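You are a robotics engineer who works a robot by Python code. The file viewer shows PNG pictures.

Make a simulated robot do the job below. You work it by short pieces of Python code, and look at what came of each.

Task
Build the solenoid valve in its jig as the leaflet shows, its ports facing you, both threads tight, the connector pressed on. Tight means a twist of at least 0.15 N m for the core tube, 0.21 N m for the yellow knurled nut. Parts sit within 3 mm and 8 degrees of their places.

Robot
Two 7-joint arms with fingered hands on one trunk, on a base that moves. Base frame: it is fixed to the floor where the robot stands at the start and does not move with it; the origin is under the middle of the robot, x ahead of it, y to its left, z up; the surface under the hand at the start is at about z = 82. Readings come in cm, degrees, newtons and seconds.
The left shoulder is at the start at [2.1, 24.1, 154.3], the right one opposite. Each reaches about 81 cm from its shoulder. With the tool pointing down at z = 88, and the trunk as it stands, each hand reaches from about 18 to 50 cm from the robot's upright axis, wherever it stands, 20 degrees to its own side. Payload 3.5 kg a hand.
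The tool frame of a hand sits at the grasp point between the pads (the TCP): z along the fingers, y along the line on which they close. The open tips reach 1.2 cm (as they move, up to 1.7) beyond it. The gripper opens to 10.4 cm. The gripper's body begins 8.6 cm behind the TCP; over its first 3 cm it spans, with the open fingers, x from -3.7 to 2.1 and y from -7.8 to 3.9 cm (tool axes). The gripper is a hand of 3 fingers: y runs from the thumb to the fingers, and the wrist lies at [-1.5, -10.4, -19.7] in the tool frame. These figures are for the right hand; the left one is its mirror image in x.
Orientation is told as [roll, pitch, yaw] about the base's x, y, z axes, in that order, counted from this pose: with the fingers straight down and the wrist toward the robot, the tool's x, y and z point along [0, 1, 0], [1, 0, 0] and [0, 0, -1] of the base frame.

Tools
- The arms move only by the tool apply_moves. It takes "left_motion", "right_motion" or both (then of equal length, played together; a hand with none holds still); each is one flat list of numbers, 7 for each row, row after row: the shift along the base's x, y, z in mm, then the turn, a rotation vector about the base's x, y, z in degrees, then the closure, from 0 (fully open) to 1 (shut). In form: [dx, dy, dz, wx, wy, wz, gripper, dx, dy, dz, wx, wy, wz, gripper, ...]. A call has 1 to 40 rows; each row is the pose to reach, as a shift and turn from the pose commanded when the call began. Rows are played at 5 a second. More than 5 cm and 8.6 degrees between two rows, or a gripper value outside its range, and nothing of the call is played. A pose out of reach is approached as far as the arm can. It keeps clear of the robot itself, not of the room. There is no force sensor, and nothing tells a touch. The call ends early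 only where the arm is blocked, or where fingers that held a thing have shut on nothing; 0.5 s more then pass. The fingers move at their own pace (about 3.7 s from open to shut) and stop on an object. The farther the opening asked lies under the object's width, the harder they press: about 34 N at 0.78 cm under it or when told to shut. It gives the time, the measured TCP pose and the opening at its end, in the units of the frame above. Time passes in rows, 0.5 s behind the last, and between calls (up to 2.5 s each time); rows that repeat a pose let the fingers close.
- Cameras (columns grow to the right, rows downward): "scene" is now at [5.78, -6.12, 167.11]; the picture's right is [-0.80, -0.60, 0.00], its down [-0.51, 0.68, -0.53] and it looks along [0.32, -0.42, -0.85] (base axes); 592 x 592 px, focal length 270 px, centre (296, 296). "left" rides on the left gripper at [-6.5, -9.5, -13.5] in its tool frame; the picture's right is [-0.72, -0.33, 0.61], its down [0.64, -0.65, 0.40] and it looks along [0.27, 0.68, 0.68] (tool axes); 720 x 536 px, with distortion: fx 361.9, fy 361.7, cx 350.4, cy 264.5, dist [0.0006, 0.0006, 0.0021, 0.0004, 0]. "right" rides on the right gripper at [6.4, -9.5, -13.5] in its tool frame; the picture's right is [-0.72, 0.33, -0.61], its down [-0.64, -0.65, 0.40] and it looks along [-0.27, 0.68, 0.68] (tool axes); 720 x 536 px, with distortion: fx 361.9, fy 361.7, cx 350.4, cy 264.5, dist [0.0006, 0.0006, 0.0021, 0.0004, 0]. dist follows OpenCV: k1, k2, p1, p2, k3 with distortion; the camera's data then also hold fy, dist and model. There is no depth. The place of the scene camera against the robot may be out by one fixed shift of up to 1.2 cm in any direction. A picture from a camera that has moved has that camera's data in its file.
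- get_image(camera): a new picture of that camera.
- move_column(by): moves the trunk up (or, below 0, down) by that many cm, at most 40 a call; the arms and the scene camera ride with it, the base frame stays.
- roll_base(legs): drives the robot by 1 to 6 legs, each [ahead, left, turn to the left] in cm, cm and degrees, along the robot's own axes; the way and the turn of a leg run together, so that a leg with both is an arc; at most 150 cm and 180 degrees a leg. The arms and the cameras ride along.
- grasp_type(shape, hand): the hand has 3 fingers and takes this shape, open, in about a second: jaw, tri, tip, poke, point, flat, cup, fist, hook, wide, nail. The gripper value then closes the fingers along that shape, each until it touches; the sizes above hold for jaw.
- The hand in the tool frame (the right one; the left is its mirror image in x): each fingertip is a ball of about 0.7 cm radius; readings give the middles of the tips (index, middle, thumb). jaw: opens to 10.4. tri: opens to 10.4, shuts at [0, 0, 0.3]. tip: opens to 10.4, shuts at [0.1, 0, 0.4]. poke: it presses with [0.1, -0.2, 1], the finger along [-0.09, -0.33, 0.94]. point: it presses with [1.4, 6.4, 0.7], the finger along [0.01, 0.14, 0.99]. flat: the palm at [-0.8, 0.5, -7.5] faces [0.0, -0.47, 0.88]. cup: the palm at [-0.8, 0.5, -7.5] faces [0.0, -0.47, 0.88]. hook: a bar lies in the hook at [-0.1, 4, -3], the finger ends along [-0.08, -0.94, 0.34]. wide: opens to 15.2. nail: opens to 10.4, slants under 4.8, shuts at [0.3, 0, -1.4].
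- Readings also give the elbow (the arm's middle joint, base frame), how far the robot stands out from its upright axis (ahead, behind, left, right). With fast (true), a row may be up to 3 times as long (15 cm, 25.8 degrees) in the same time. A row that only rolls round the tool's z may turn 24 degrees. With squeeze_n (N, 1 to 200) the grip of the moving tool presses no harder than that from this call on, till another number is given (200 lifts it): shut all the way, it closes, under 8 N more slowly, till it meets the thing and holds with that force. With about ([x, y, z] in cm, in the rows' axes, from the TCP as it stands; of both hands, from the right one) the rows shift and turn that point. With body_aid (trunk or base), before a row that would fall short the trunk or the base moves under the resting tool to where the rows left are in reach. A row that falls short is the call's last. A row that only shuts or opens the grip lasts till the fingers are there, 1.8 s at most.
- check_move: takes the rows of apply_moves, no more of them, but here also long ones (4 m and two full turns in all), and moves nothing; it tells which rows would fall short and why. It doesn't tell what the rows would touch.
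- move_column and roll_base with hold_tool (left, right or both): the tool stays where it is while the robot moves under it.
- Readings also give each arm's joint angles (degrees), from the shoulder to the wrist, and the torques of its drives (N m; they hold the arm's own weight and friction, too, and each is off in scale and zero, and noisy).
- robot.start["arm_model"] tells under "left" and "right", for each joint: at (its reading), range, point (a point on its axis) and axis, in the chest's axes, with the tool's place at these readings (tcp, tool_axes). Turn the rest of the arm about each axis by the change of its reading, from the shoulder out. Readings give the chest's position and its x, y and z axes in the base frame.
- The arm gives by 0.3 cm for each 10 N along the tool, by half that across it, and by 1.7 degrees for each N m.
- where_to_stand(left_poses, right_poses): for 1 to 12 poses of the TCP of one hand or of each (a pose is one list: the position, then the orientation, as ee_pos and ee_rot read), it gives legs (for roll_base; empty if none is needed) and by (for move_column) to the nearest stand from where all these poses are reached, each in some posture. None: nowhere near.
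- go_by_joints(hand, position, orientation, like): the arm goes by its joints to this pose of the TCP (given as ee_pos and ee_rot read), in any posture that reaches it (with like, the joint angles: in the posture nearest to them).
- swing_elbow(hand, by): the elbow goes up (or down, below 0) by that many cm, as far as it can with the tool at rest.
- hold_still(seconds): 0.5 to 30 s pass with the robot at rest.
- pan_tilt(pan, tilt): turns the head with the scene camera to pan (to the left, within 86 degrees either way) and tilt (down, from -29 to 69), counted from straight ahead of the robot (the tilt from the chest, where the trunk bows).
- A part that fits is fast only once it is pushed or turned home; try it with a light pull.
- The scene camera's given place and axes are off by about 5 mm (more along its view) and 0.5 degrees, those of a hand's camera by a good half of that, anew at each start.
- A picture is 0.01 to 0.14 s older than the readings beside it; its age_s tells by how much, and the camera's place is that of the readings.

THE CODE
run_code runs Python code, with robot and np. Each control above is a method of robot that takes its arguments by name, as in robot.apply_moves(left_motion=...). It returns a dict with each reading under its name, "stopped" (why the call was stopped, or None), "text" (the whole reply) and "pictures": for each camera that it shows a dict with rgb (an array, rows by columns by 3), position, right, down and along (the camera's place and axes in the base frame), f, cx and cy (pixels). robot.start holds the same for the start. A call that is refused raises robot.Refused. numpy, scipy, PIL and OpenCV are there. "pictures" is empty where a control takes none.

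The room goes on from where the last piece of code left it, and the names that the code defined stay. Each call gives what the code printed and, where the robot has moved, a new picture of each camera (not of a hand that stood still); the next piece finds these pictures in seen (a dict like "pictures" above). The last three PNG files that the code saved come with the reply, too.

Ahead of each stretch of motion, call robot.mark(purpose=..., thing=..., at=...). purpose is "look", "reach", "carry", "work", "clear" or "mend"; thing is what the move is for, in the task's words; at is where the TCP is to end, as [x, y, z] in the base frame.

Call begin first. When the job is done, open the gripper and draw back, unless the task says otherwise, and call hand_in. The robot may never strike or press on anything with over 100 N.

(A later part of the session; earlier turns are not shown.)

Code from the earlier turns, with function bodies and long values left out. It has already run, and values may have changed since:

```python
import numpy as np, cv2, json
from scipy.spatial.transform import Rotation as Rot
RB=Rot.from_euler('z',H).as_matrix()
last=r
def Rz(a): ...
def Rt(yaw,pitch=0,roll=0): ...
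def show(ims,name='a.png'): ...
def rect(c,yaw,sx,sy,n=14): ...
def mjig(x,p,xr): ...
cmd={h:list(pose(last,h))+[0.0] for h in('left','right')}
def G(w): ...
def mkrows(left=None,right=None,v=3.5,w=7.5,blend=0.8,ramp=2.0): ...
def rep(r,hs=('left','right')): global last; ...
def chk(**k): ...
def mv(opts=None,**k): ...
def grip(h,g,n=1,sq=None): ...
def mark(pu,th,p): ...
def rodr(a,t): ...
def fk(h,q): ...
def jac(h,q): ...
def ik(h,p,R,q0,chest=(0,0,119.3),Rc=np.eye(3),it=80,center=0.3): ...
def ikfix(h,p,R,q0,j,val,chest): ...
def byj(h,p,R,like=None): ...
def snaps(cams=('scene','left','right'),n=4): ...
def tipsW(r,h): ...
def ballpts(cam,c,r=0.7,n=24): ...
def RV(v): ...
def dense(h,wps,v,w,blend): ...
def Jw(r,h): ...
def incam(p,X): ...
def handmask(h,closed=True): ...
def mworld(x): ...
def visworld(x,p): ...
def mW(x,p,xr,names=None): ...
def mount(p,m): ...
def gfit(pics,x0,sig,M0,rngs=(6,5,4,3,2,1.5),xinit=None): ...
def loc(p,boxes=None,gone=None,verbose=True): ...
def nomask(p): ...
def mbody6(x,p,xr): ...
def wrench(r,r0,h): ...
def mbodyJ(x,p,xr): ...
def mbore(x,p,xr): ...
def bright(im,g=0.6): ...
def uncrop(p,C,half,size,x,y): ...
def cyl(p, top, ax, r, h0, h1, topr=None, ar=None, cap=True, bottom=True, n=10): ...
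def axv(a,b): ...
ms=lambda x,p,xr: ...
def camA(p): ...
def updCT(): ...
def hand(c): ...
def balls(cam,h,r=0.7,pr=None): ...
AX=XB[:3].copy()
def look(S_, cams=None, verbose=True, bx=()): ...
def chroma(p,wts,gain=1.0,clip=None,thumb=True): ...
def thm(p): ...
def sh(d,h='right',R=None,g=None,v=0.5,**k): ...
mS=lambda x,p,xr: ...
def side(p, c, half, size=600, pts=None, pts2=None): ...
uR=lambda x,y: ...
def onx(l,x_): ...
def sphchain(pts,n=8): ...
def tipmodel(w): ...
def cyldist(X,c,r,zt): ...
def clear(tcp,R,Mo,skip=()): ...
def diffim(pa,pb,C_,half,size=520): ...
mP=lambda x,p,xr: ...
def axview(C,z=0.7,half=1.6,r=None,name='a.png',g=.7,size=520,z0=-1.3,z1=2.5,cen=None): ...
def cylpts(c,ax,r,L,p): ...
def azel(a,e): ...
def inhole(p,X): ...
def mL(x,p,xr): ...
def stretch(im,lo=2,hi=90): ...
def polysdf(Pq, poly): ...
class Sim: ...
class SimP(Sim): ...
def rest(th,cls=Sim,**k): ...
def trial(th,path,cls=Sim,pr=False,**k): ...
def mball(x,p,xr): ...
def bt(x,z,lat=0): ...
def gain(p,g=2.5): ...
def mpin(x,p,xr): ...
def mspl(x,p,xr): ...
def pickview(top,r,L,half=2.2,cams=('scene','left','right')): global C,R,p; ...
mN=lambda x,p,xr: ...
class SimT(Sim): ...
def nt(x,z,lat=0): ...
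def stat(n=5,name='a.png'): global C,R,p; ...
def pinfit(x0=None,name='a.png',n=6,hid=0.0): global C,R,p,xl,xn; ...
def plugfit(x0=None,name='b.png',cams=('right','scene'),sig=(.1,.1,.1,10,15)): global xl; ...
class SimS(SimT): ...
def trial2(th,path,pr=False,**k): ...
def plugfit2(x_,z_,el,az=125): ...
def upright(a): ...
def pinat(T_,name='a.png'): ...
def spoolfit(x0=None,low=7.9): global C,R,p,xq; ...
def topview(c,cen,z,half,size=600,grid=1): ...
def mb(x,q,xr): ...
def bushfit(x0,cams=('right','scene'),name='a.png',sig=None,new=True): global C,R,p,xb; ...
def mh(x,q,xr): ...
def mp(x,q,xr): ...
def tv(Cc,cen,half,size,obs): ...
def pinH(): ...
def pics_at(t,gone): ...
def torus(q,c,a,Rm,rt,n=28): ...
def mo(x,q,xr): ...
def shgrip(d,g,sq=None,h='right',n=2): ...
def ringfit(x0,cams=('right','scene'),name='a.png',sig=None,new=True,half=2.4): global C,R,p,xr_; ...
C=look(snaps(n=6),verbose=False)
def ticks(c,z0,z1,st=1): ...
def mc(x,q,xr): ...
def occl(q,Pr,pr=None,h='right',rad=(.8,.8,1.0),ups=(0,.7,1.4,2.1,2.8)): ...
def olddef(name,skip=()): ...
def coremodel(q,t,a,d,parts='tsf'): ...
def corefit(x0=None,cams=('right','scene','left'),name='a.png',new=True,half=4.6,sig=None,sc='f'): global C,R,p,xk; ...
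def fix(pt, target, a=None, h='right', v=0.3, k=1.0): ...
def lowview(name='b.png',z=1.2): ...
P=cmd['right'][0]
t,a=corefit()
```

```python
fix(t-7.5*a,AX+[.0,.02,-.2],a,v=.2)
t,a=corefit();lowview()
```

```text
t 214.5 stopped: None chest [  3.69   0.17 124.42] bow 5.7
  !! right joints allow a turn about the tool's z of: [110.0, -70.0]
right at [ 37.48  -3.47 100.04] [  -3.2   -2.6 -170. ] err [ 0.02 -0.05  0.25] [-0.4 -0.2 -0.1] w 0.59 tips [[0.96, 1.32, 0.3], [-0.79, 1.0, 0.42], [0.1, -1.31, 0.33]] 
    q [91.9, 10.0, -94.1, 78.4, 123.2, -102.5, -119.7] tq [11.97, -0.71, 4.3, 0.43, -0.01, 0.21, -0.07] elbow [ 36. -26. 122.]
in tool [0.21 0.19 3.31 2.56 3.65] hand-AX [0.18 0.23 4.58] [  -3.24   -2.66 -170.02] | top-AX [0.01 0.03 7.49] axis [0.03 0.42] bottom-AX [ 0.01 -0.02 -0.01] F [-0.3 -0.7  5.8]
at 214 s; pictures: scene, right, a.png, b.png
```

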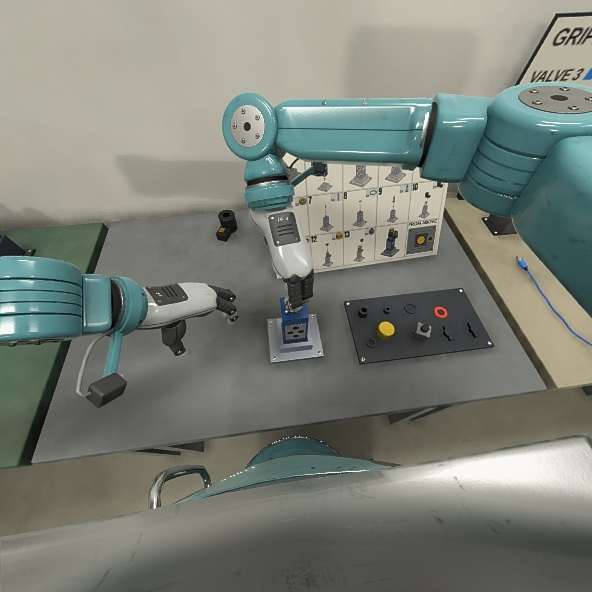

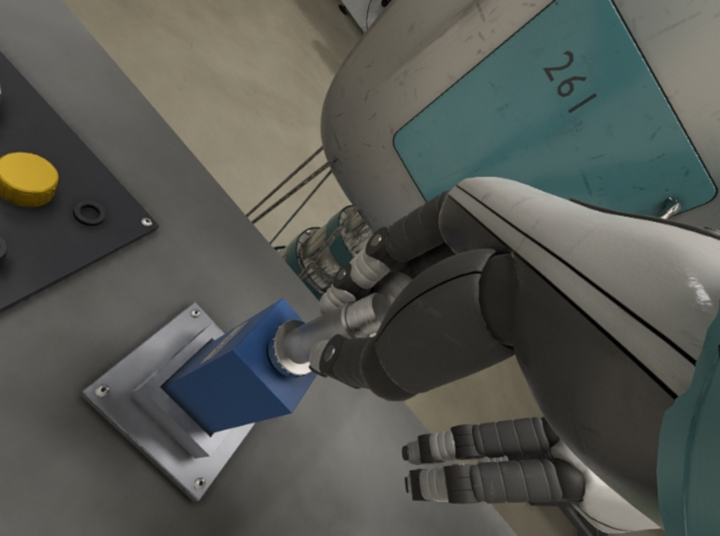

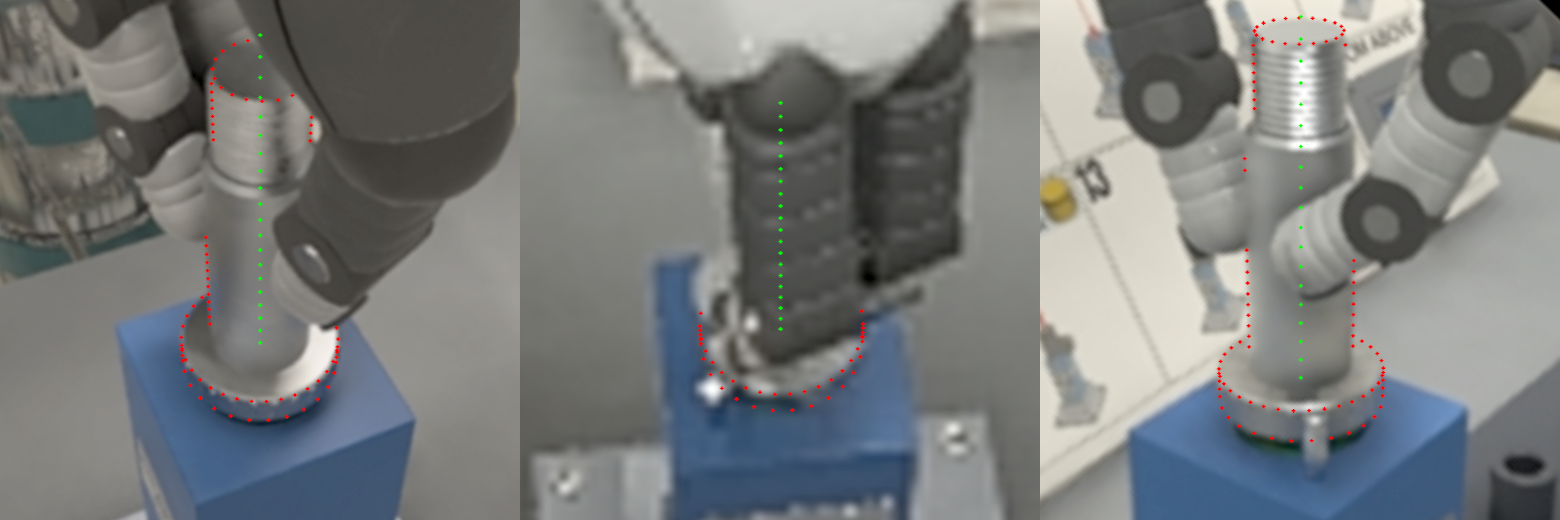

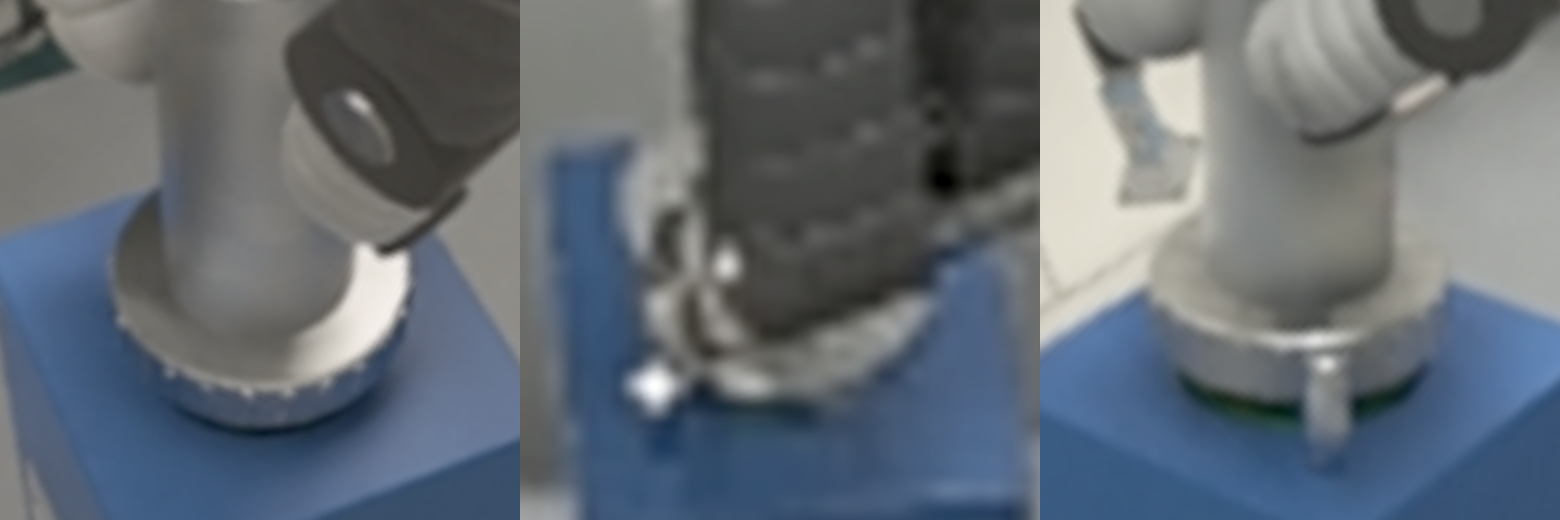

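```python
YAW=190.
def axoff(y): return np.array([np.interp(y,[45,190],[.12,-.04]),np.interp(y,[45,190],[.03,.11]),0])
def twistwp(deg,dz=0,h='right'):
    P0,R0=cmd[h][0],cmd[h][1];n=max(1,int(np.ceil(abs(deg)/12)));rel=P0-(AX+axoff(YAW))
    return [(AX+axoff(YAW+deg*s)+Rz(deg*s)@rel+[0,0,dz*s],Rz(deg*s)@R0,None) for s in np.arange(1,n+1)/n]
def twist(deg,dz=0,w=8.0,opts=None):
    global YAW
    r=mv(right=twistwp(deg,dz),w=w,blend=0,opts=opts);YAW+=deg;return r
mark('work','core tube',cmd['right'][0]-[0,0,.45])
twist(-95,-.04)
t,a=corefit(sc='tsf');lowview()
```

```text
t 217.5 stopped: None chest [  3.73   0.2  124.36] bow 5.7
  !! right joints allow a turn about the tool's z of: [160.0, -170.0]
right at [37.54 -3.88 99.88] [-3.8 -3.  95. ] err [-0.04  0.02  0.13] [ 0.3 -0.2 -0.1] w 0.68 tips [[1.06, 1.2, 0.35], [-0.79, 1.0, 0.42], [0.07, -1.31, 0.32]] 
    q [99.3, 41.3, -104.2, 119.3, 98.5, -39.4, -24.2] tq [9.88, -0.54, 4.41, 1.19, 0.33, 0.05, 0.01] elbow [ 31. -41. 125.]
in tool [0.21 0.17 3.37 2.84 3.44] hand-AX [ 0.2  -0.19  4.48] [-3.88 -2.79 94.89] | top-AX [-0.02 -0.01  7.45] axis [-0.44  0.  ] bottom-AX [ 0.03 -0.01 -0.05] F [-0.2 -5.7  7.3]
at 218 s; pictures: scene, right, a.png, b.png
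```

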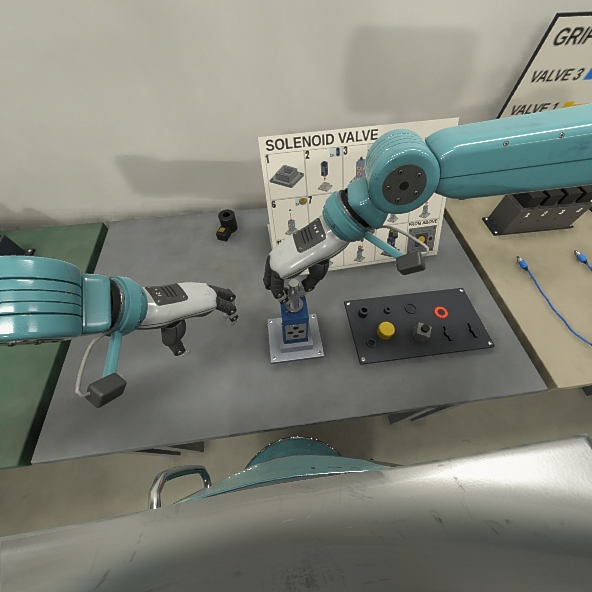

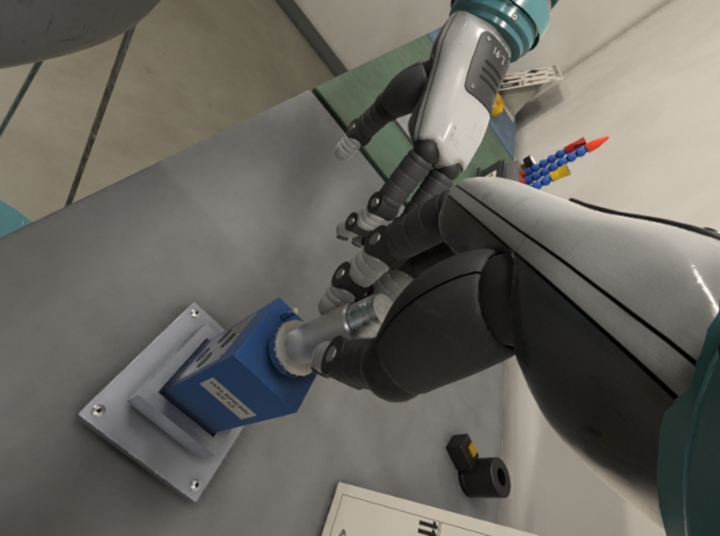

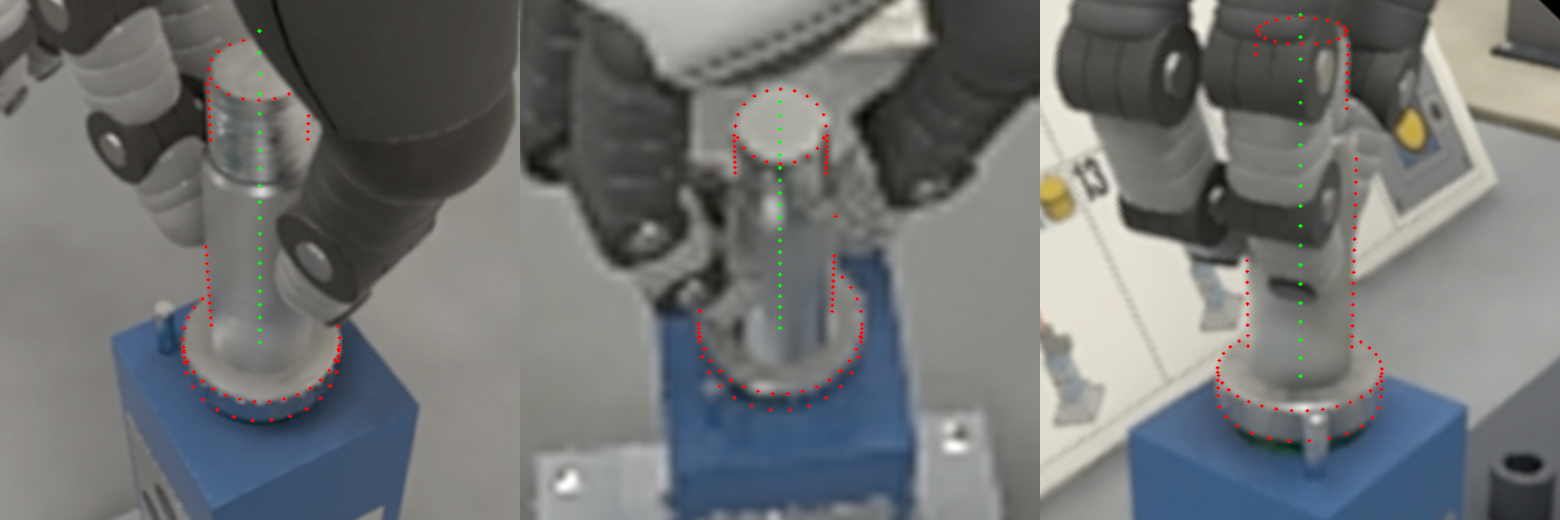

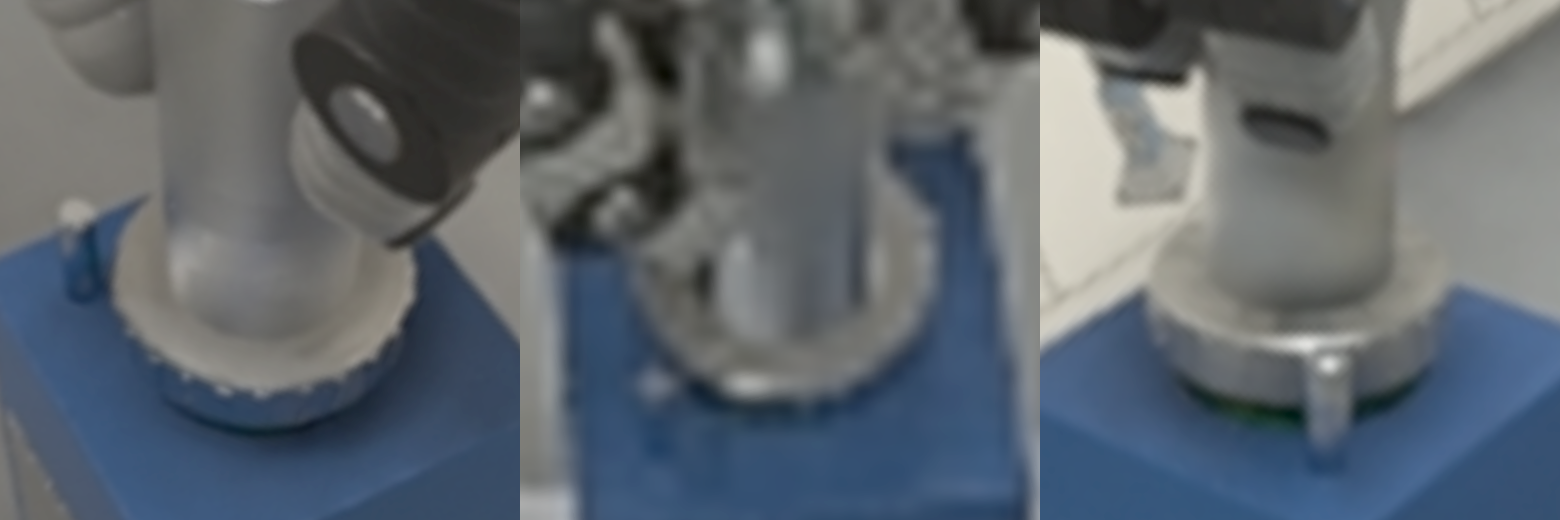

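```python
chk(right=twistwp(-120,0),w=8,blend=0)
twist(-120,-.0)
t,a=corefit(sc='f');lowview()
```

```text
17 rows: every row is in reach
right fingertips at the last pose, as now bent (base frame): [[25.2, -38.8, 99.4], [23.7, -39.9, 99.5], [22.8, -37.6, 99.4]]
t 221.3 stopped: None chest [  3.71   0.17 124.35] bow 5.7
  !! right joints allow a turn about the tool's z of: [40.0, -100.0]
right at [37.25 -3.89 99.93] [ -3.3  -2.9 -25.1] err [ 0.1  -0.09  0.18] [ 0.2 -0.3 -0.2] w 0.72 tips [[0.99, 1.19, 0.32], [-0.95, 0.97, 0.49], [-0.18, -1.22, 0.28]] 
    q [99.9, 7.7, -103.7, 123.9, 63.4, -110.0, 139.2] tq [9.25, -0.71, 4.2, -0.04, -0.08, -0.06, -0.15] elbow [ 36. -25. 126.]
in tool [0.13 0.23 3.36 2.63 2.86] hand-AX [-0.23  0.    4.41] [ -3.22  -2.95 -25.1 ] | top-AX [0.04 0.01 7.37] axis [-0.14  0.46] bottom-AX [ 0.05 -0.05 -0.13] F [-4.2 -0.5  6.2]
at 221 s; pictures: scene, right, a.png, b.png
```

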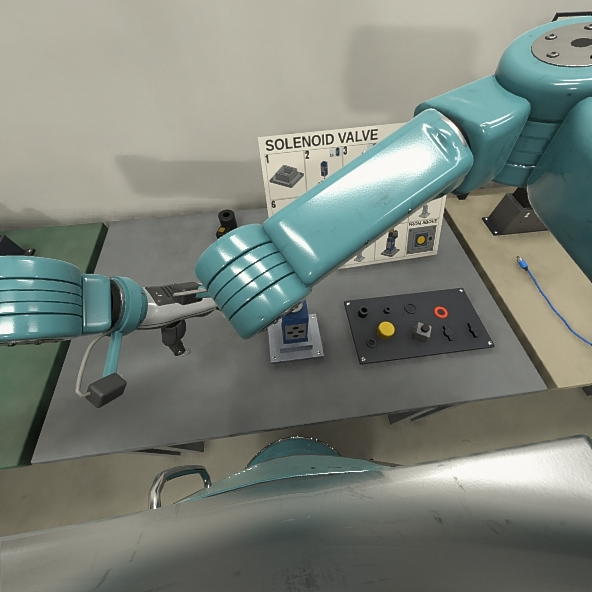

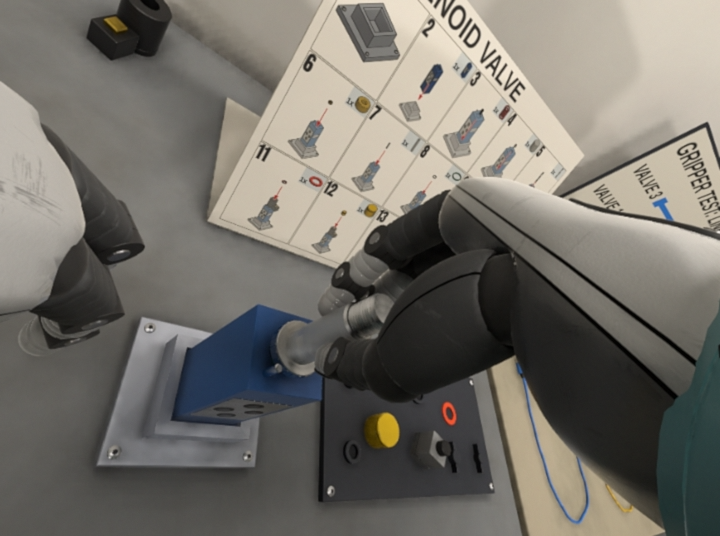

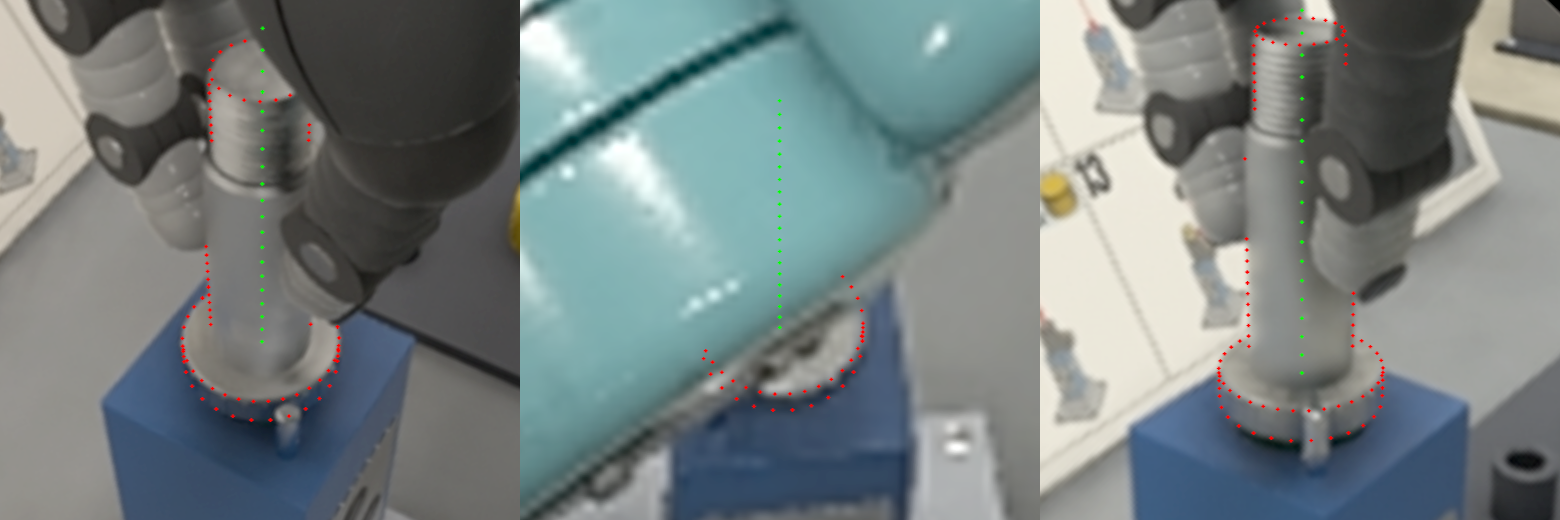

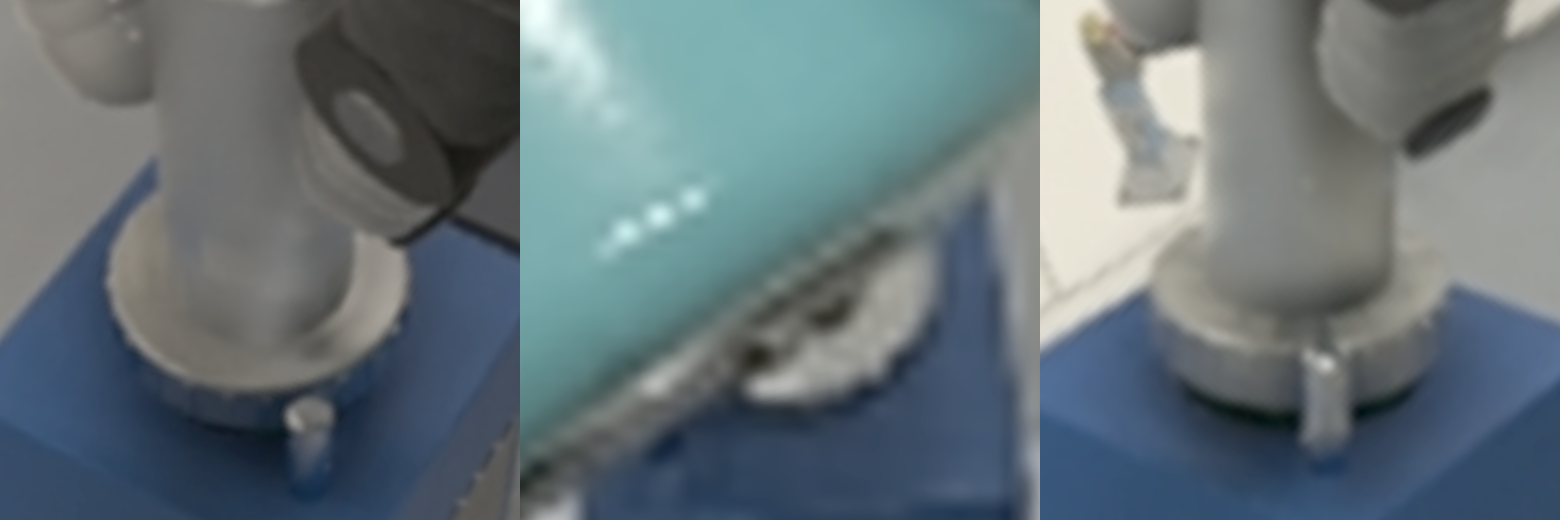

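```python
def play(poses,h='right',**opts):
    P0,R0,_=cmd[h];rows=[];rvp=np.zeros(3)
    for P,Rr,g in poses:
        rv=Rot.from_matrix(Rr@R0.T).as_rotvec();an=np.linalg.norm(rv)
        if an>1e-6:
            alt=rv*(an-2*np.pi)/an
            if np.linalg.norm(alt-rvp)<np.linalg.norm(rv-rvp): rv=alt
        rvp=rv;rows+=[*((P-P0)@RB.T*10),*(np.degrees(rv)@RB.T),g]
    rows=[round(float(x),4) for x in rows]
    if opts.pop('check',False): print(len(poses),robot.check_move(**{h+'_motion':rows})['text']);return
    r=robot.apply_moves(**{h+'_motion':rows},**opts);cmd[h]=[np.array(poses[-1][0]),poses[-1][1],poses[-1][2]];rep(r,[h]);return r
def prof(D,w,ra=2.):
    N=int(np.ceil(abs(D)/w+ra));t=np.arange(1,N+1.);ra=min(ra,N/2);vm=1/(N-ra)
    return np.where(t<ra,vm*t*t/(2*ra),np.where(t>N-ra,1-vm*(N-t)**2/(2*ra),vm*(t-ra/2)))
ECC=np.array([.1,.18,0])
def onax(y,z): P=AX+axoff(y)-Rt(y)@ECC;P[2]=z;return P
def windback(y1,z,go,w=15,**opts):
    global YAW
    P0,R0,_=cmd['right'];L=[(P0,R0,go)];y0=YAW
    if R0[2,2]>-.99999:
        y0+=5;L.append((onax(y0,z),Rt(y0),go))
    z0=L[-1][0][2]
    L+=[(onax(y0+(y1-y0)*s,z0+(z-z0)*s),Rt(y0+(y1-y0)*s),go) for s in prof(y1-y0,w)]
    r=play(L,**opts)
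    if r: YAW=y1
def screw(y1,pitch,w=12,pre=False,**opts):
    global YAW
    z0=cmd['right'][0][2];y0=YAW;L=[(cmd['right'][0],cmd['right'][1],1.)] if pre else []
    L+=[(onax(y0+(y1-y0)*s,z0+pitch*(y1-y0)*s/360),Rt(y0+(y1-y0)*s),1.) for s in prof(y1-y0,w)]
    r=play(L,**opts)
    if r: YAW=y1
windback(205,99.7,G(3.5),check=True)
windback(205,99.7,G(3.5));r0=last
t,a=corefit([.1,.18,3.4,0,0])
```

```text
19 every row is in reach
right fingertips at the last pose, as now bent (base frame): [[22.9, -39.4, 99.4], [23.0, -37.5, 99.3], [25.2, -38.2, 99.4]]
t 226.6 stopped: None chest [  3.85   0.19 124.43] bow 5.7
  !! right joints allow a turn about the tool's z of: [120.0, -60.0]
right at [37.32 -3.42 99.77] [  -0.1   -0.1 -155. ] err [-0.08  0.07  0.07] [ 0.   0.1 -0. ] w 3.39 tips [[0.91, 2.43, 0.4], [-0.86, 2.47, 0.53], [-0.05, -2.63, 0.26]] 
    q [98.7, 4.7, -103.3, 79.7, 123.4, -102.1, -130.5] tq [13.2, -0.2, 5.4, -0.33, 0.33, -0.39, -0.06] elbow [ 36. -24. 125.]
in tool [0.12 0.2  3.5  0.03 0.26] hand-AX [0.13 0.21 4.3 ] [  -0.04    0.02 -155.1 ] | top-AX [-0.01  0.02  7.4 ] axis [-0.14  0.18] bottom-AX [ 0.01 -0.   -0.1 ] F [0. 0. 0.]
at 227 s; pictures: scene, right, a.png
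```

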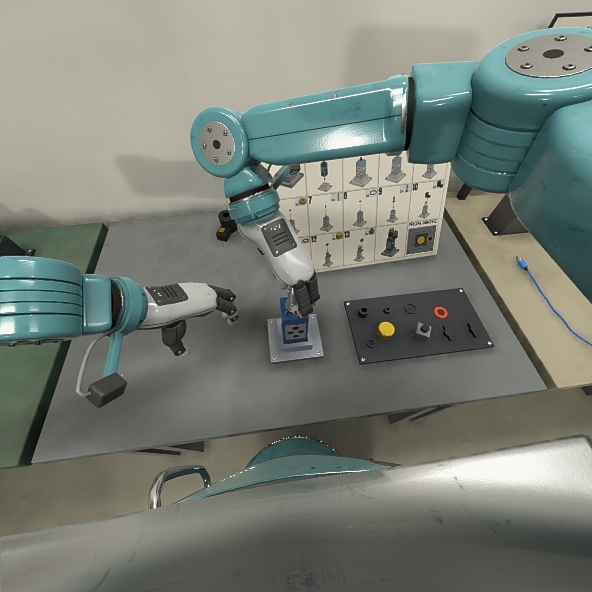

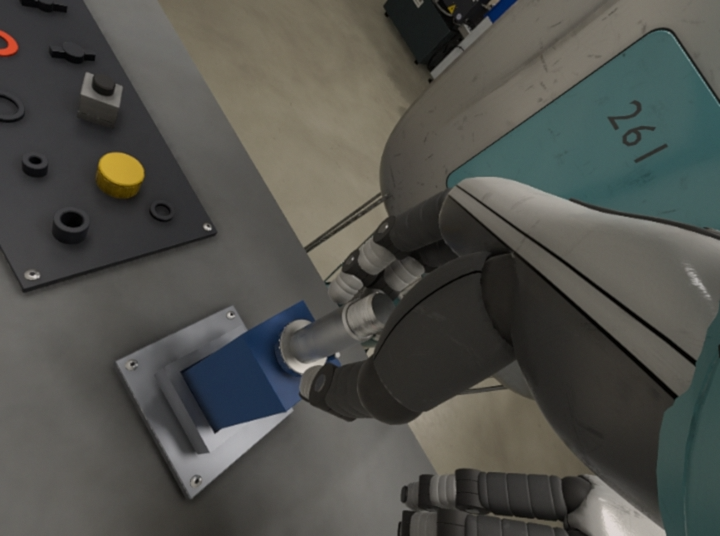

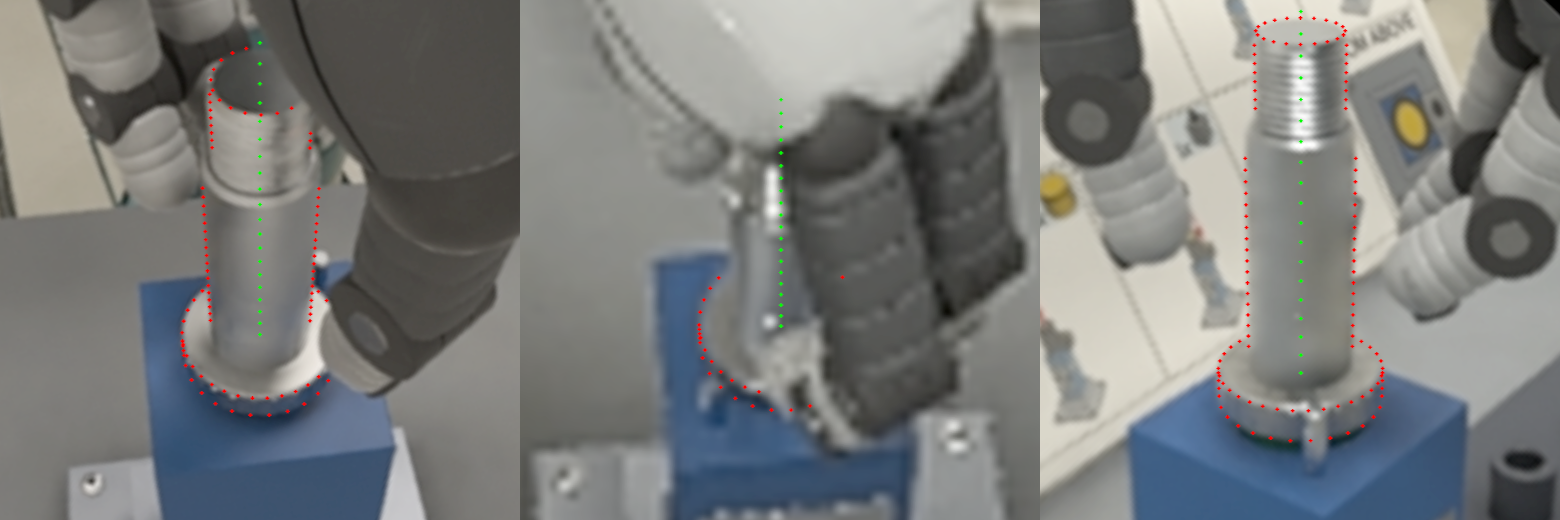

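```python
screw(-28,.15,pre=True);rA=last
t,a=corefit(cams=('right','left'),name='b.png')
if t[2]-AX[2]>7.2:
    windback(210,99.6,G(3.5));r0=last
    t,a=corefit([.1,.18,3.5,0,0],cams=('right','left'))
```

```text
t 232.6 stopped: None chest [  3.69   0.07 124.31] bow 5.7
  !! right joints allow a turn about the tool's z of: [40.0, -100.0]
right at [37.23 -3.87 99.64] [  0.3  -0.4 -27.9] err [-0.   -0.14  0.04] [ 0.1 -0.5  0.1] w 0.85 tips [[0.88, 1.4, 0.43], [-0.83, 0.98, 0.28], [-0.02, -1.19, 0.27]] 
    q [101.6, 9.4, -104.8, 124.8, 64.7, -105.6, 143.3] tq [10.81, -1.3, 6.15, -1.02, -1.28, 0.11, 0.17] elbow [ 36. -26. 127.]
in tool [ 0.19  0.29  3.5   0.24 -0.61] hand-AX [-0.3  -0.01  4.19] [  0.23  -0.42 -27.93] | top-AX [0.05 0.04 7.29] axis [0.02 0.42] bottom-AX [ 0.05 -0.01 -0.21] F [-5.4 -4.9  1.4]
t 238.2 stopped: None chest [  3.71   0.24 124.45] bow 5.6
  !! right joints allow a turn about the tool's z of: [120.0, -50.0]
right at [37.35 -3.53 99.69] [   0.1   -0.1 -149.9] err [-0.04 -0.06  0.09] [-0.1  0.   0.1] w 3.36 tips [[0.94, 2.59, 0.31], [-0.88, 2.51, 0.38], [0.11, -2.66, 0.33]] 
    q [99.7, 3.3, -104.9, 79.8, 122.9, -102.8, -134.6] tq [12.22, -0.66, 4.9, -0.52, 0.34, -0.3, -0.08] elbow [ 36. -23. 126.]
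in tool [ 0.17  0.13  3.48  0.05 -0.01] hand-AX [0.03 0.22 4.22] [   0.14   -0.   -149.99] | top-AX [-0.01  0.01  7.3 ] axis [-0.11  0.09] bottom-AX [ 0.01 -0.   -0.2 ] F [0. 0. 0.]
at 238 s; pictures: scene, right, b.png, a.png
```

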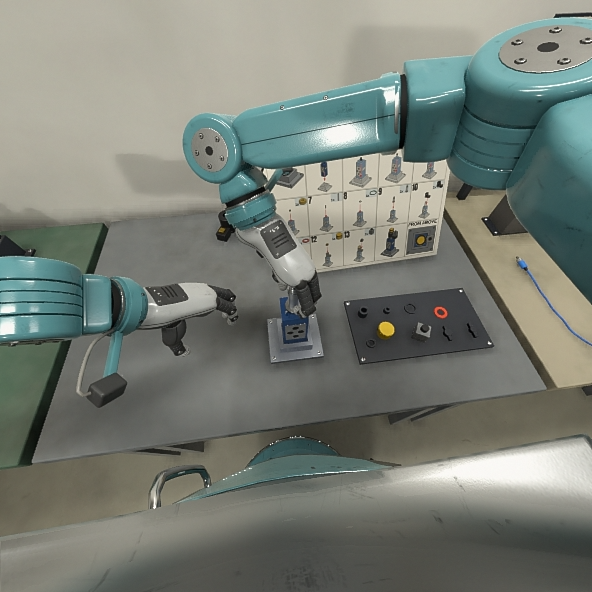

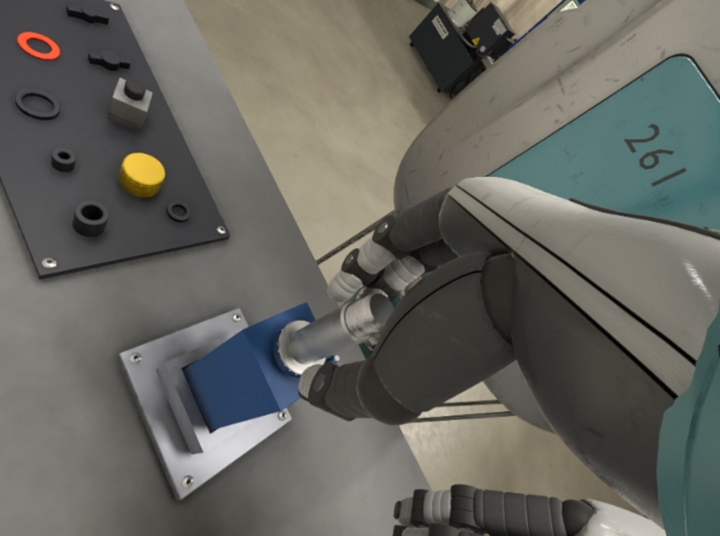

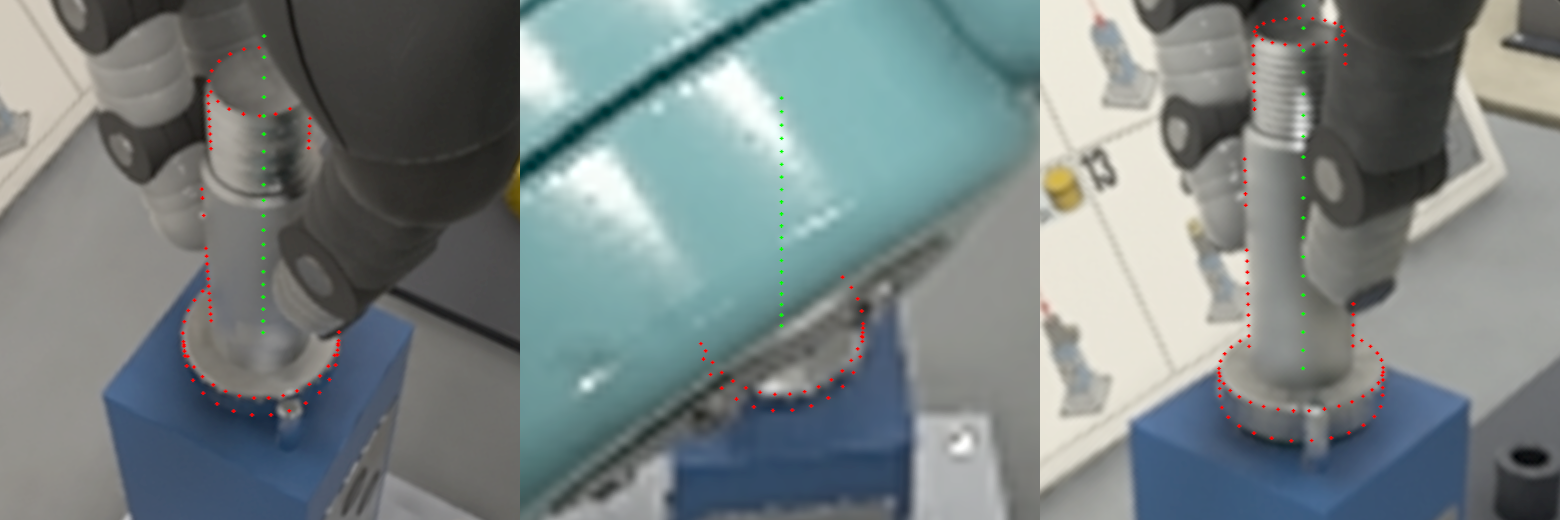

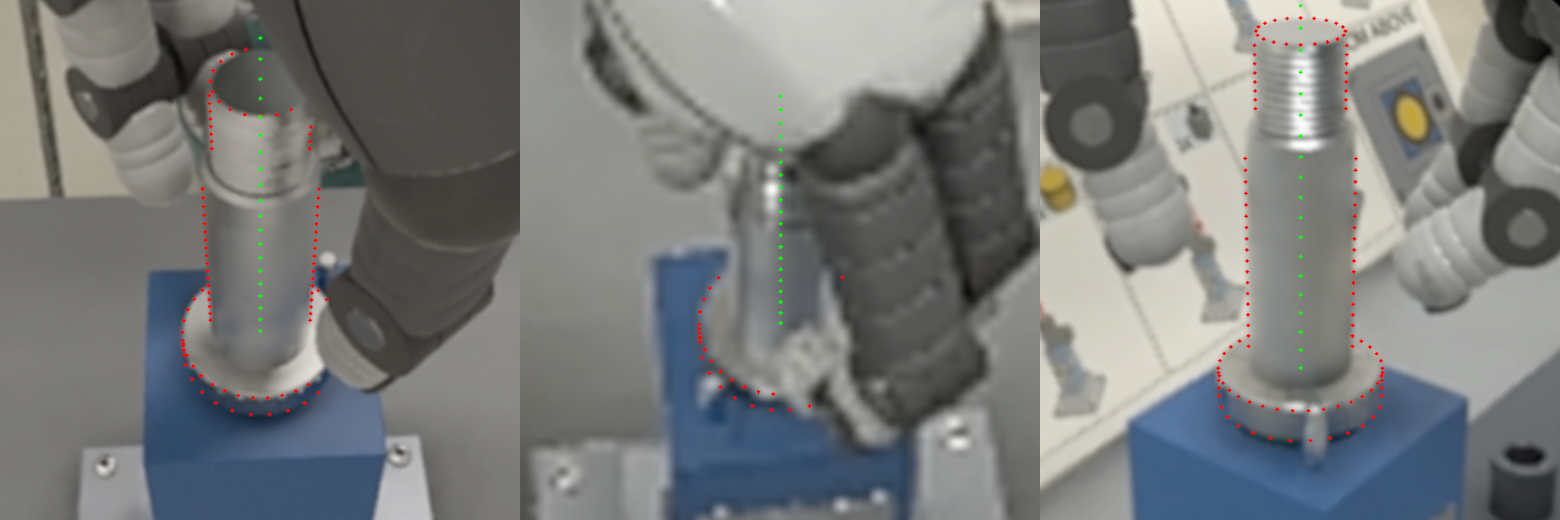

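```python
ECC=np.array([.14,.2,0])
screw(-30,.15,pre=True);rB=last
t,a=corefit(cams=('right','left'),name='b.png')
if abs(t[2]-AX[2]-7.2)<.035:
    windback(215,99.5,G(3.5));r0=last
    t,a=corefit([.1,.18,3.5,0,0],cams=('right','left'))
```

```text
t 244.5 stopped: None chest [  3.71   0.14 124.39] bow 5.7
  !! right joints allow a turn about the tool's z of: [30.0, -100.0]
right at [37.04 -4.01 99.46] [  0.4   0.1 -30.2] err [-0.15 -0.26 -0.04] [ 0.4 -0.1 -0.2] w 0.85 tips [[0.77, 1.33, 0.34], [-0.78, 0.89, 0.28], [0.07, -1.24, 0.32]] 
    q [102.7, 8.9, -105.7, 124.1, 66.8, -104.5, 145.6] tq [10.68, -1.33, 5.7, -0.7, -0.85, -0.15, 0.05] elbow [ 36. -26. 127.]
in tool [ 0.25  0.22  3.55 -0.44 -0.56] hand-AX [-0.3  -0.08  4.07] [  0.23   0.14 -30.22] | top-AX [0.01 0.05 7.23] axis [-0.09  0.44] bottom-AX [ 0.02 -0.01 -0.27] F [-3.3 -3.  -0.9]
t 250.1 stopped: None chest [  3.74   0.22 124.53] bow 5.7
  !! right joints allow a turn about the tool's z of: [130.0, -50.0]
right at [37.33 -3.49 99.47] [   0.4    0.1 -144.9] err [-0.03 -0.07 -0.03] [-0.3 -0.3  0.1] w 3.55 tips [[0.79, 2.49, 0.34], [-0.83, 2.47, 0.27], [0.0, -2.67, 0.28]] 
    q [99.6, 2.2, -104.9, 80.2, 120.9, -104.3, -137.8] tq [12.25, -0.33, 5.25, -0.3, 0.22, -0.39, -0.07] elbow [ 36. -22. 126.]
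in tool [ 0.15  0.25  3.49 -0.11 -0.12] hand-AX [0.12 0.27 4.12] [   0.44    0.06 -144.96] | top-AX [-0.    0.02  7.21] axis [-0.14  0.29] bottom-AX [ 0.02 -0.02 -0.29] F [0. 0. 0.]
at 250 s; pictures: scene, right, b.png, a.png
```

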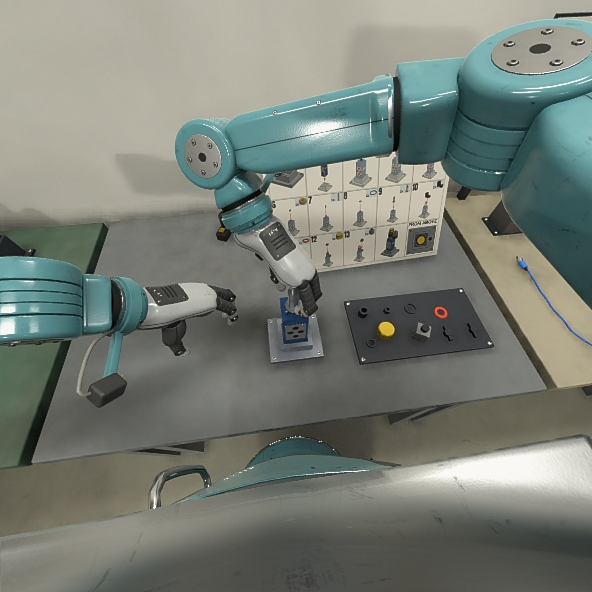

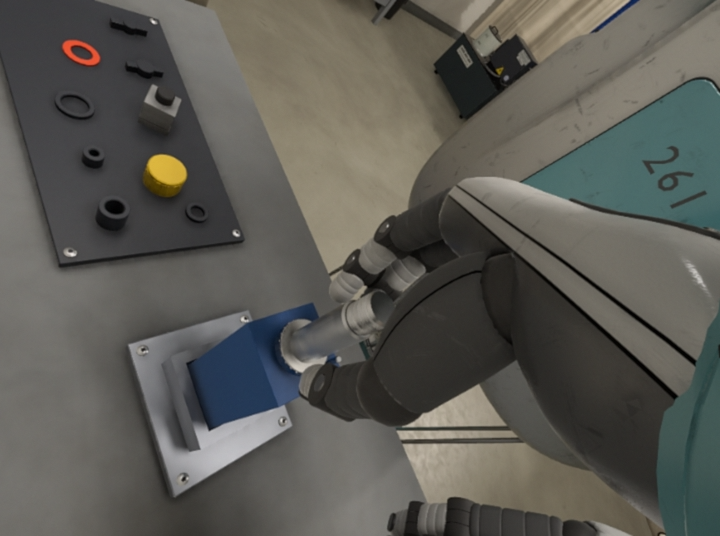

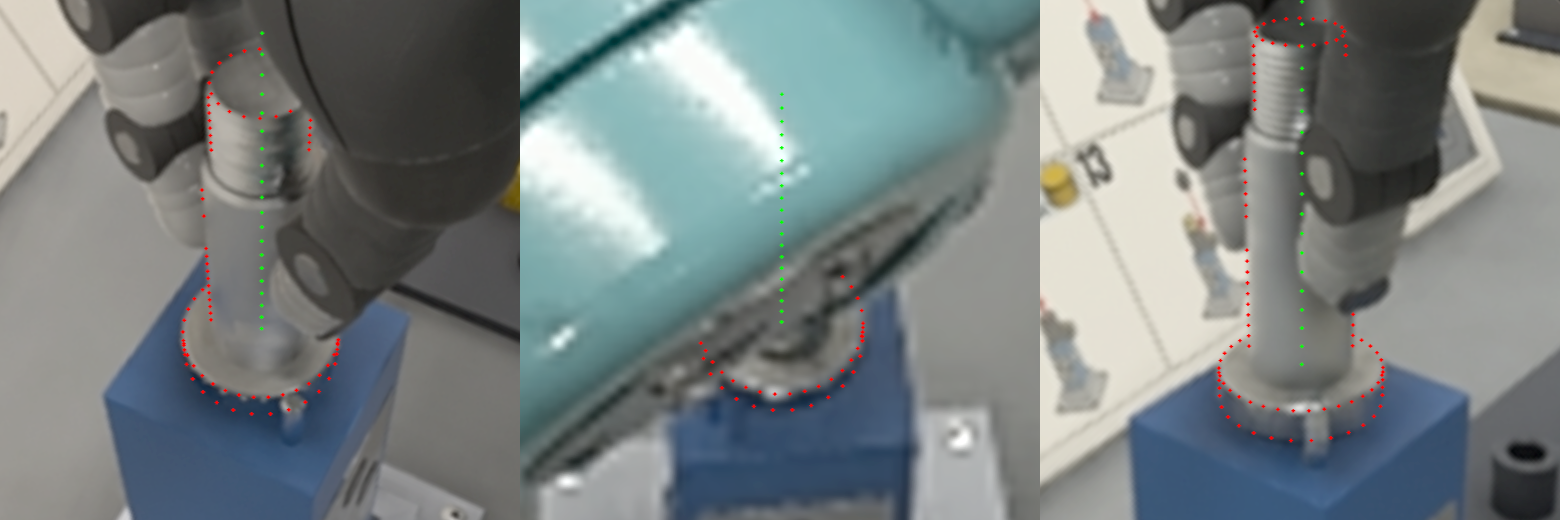

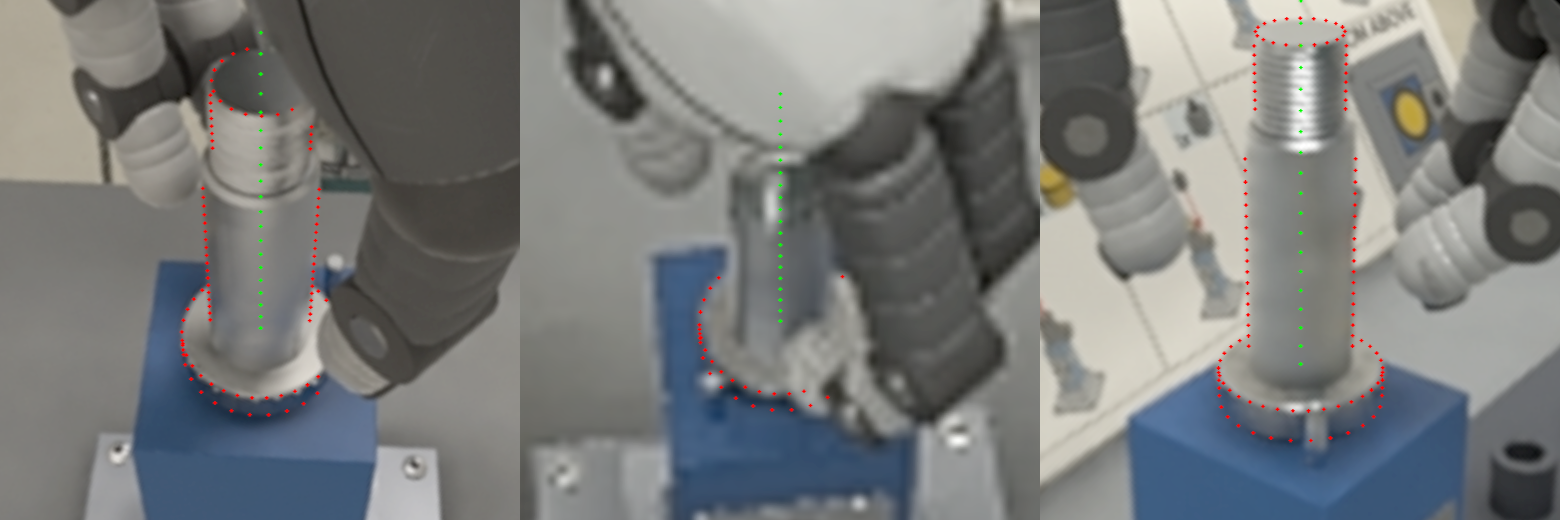

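```python
screw(-30,.15,pre=True,squeeze_n=200);rC=last
t,a=corefit(cams=('right','left'),name='b.png')
if abs(t[2]-AX[2]-7.11)<.03:
    windback(215,99.4,G(3.5));r0=last
    t,a=corefit([.1,.18,3.5,0,0],cams=('right','left'));lowview('c.png',.5)
```

```text
t 256.6 stopped: None chest [  3.71   0.06 124.3 ] bow 5.7
  !! right joints allow a turn about the tool's z of: [30.0, -100.0]
right at [37.01 -3.94 99.57] [  0.1   0.  -30.1] err [-0.18 -0.19  0.17] [ 0.1 -0.1 -0.1] w 0.12 tips [[0.99, 1.44, 0.52], [-0.92, -0.09, 0.02], [-0.16, -0.74, 0.33]] 
    q [100.9, 9.2, -104.3, 124.1, 65.6, -106.7, 144.8] tq [10.31, -1.4, 5.4, -1.14, -1.07, 0.28, 0.13] elbow [ 36. -26. 126.]
in tool [ 0.26  0.37  3.32 -0.74  2.7 ] hand-AX [-0.34 -0.11  4.14] [  0.12  -0.13 -30.14] | top-AX [-0.01 -0.19  7.05] axis [-2.16 -2.  ] bottom-AX [ 0.27  0.07 -0.44] F [-5.1 -4.5  3.5]
at 257 s; pictures: scene, right, b.png
```

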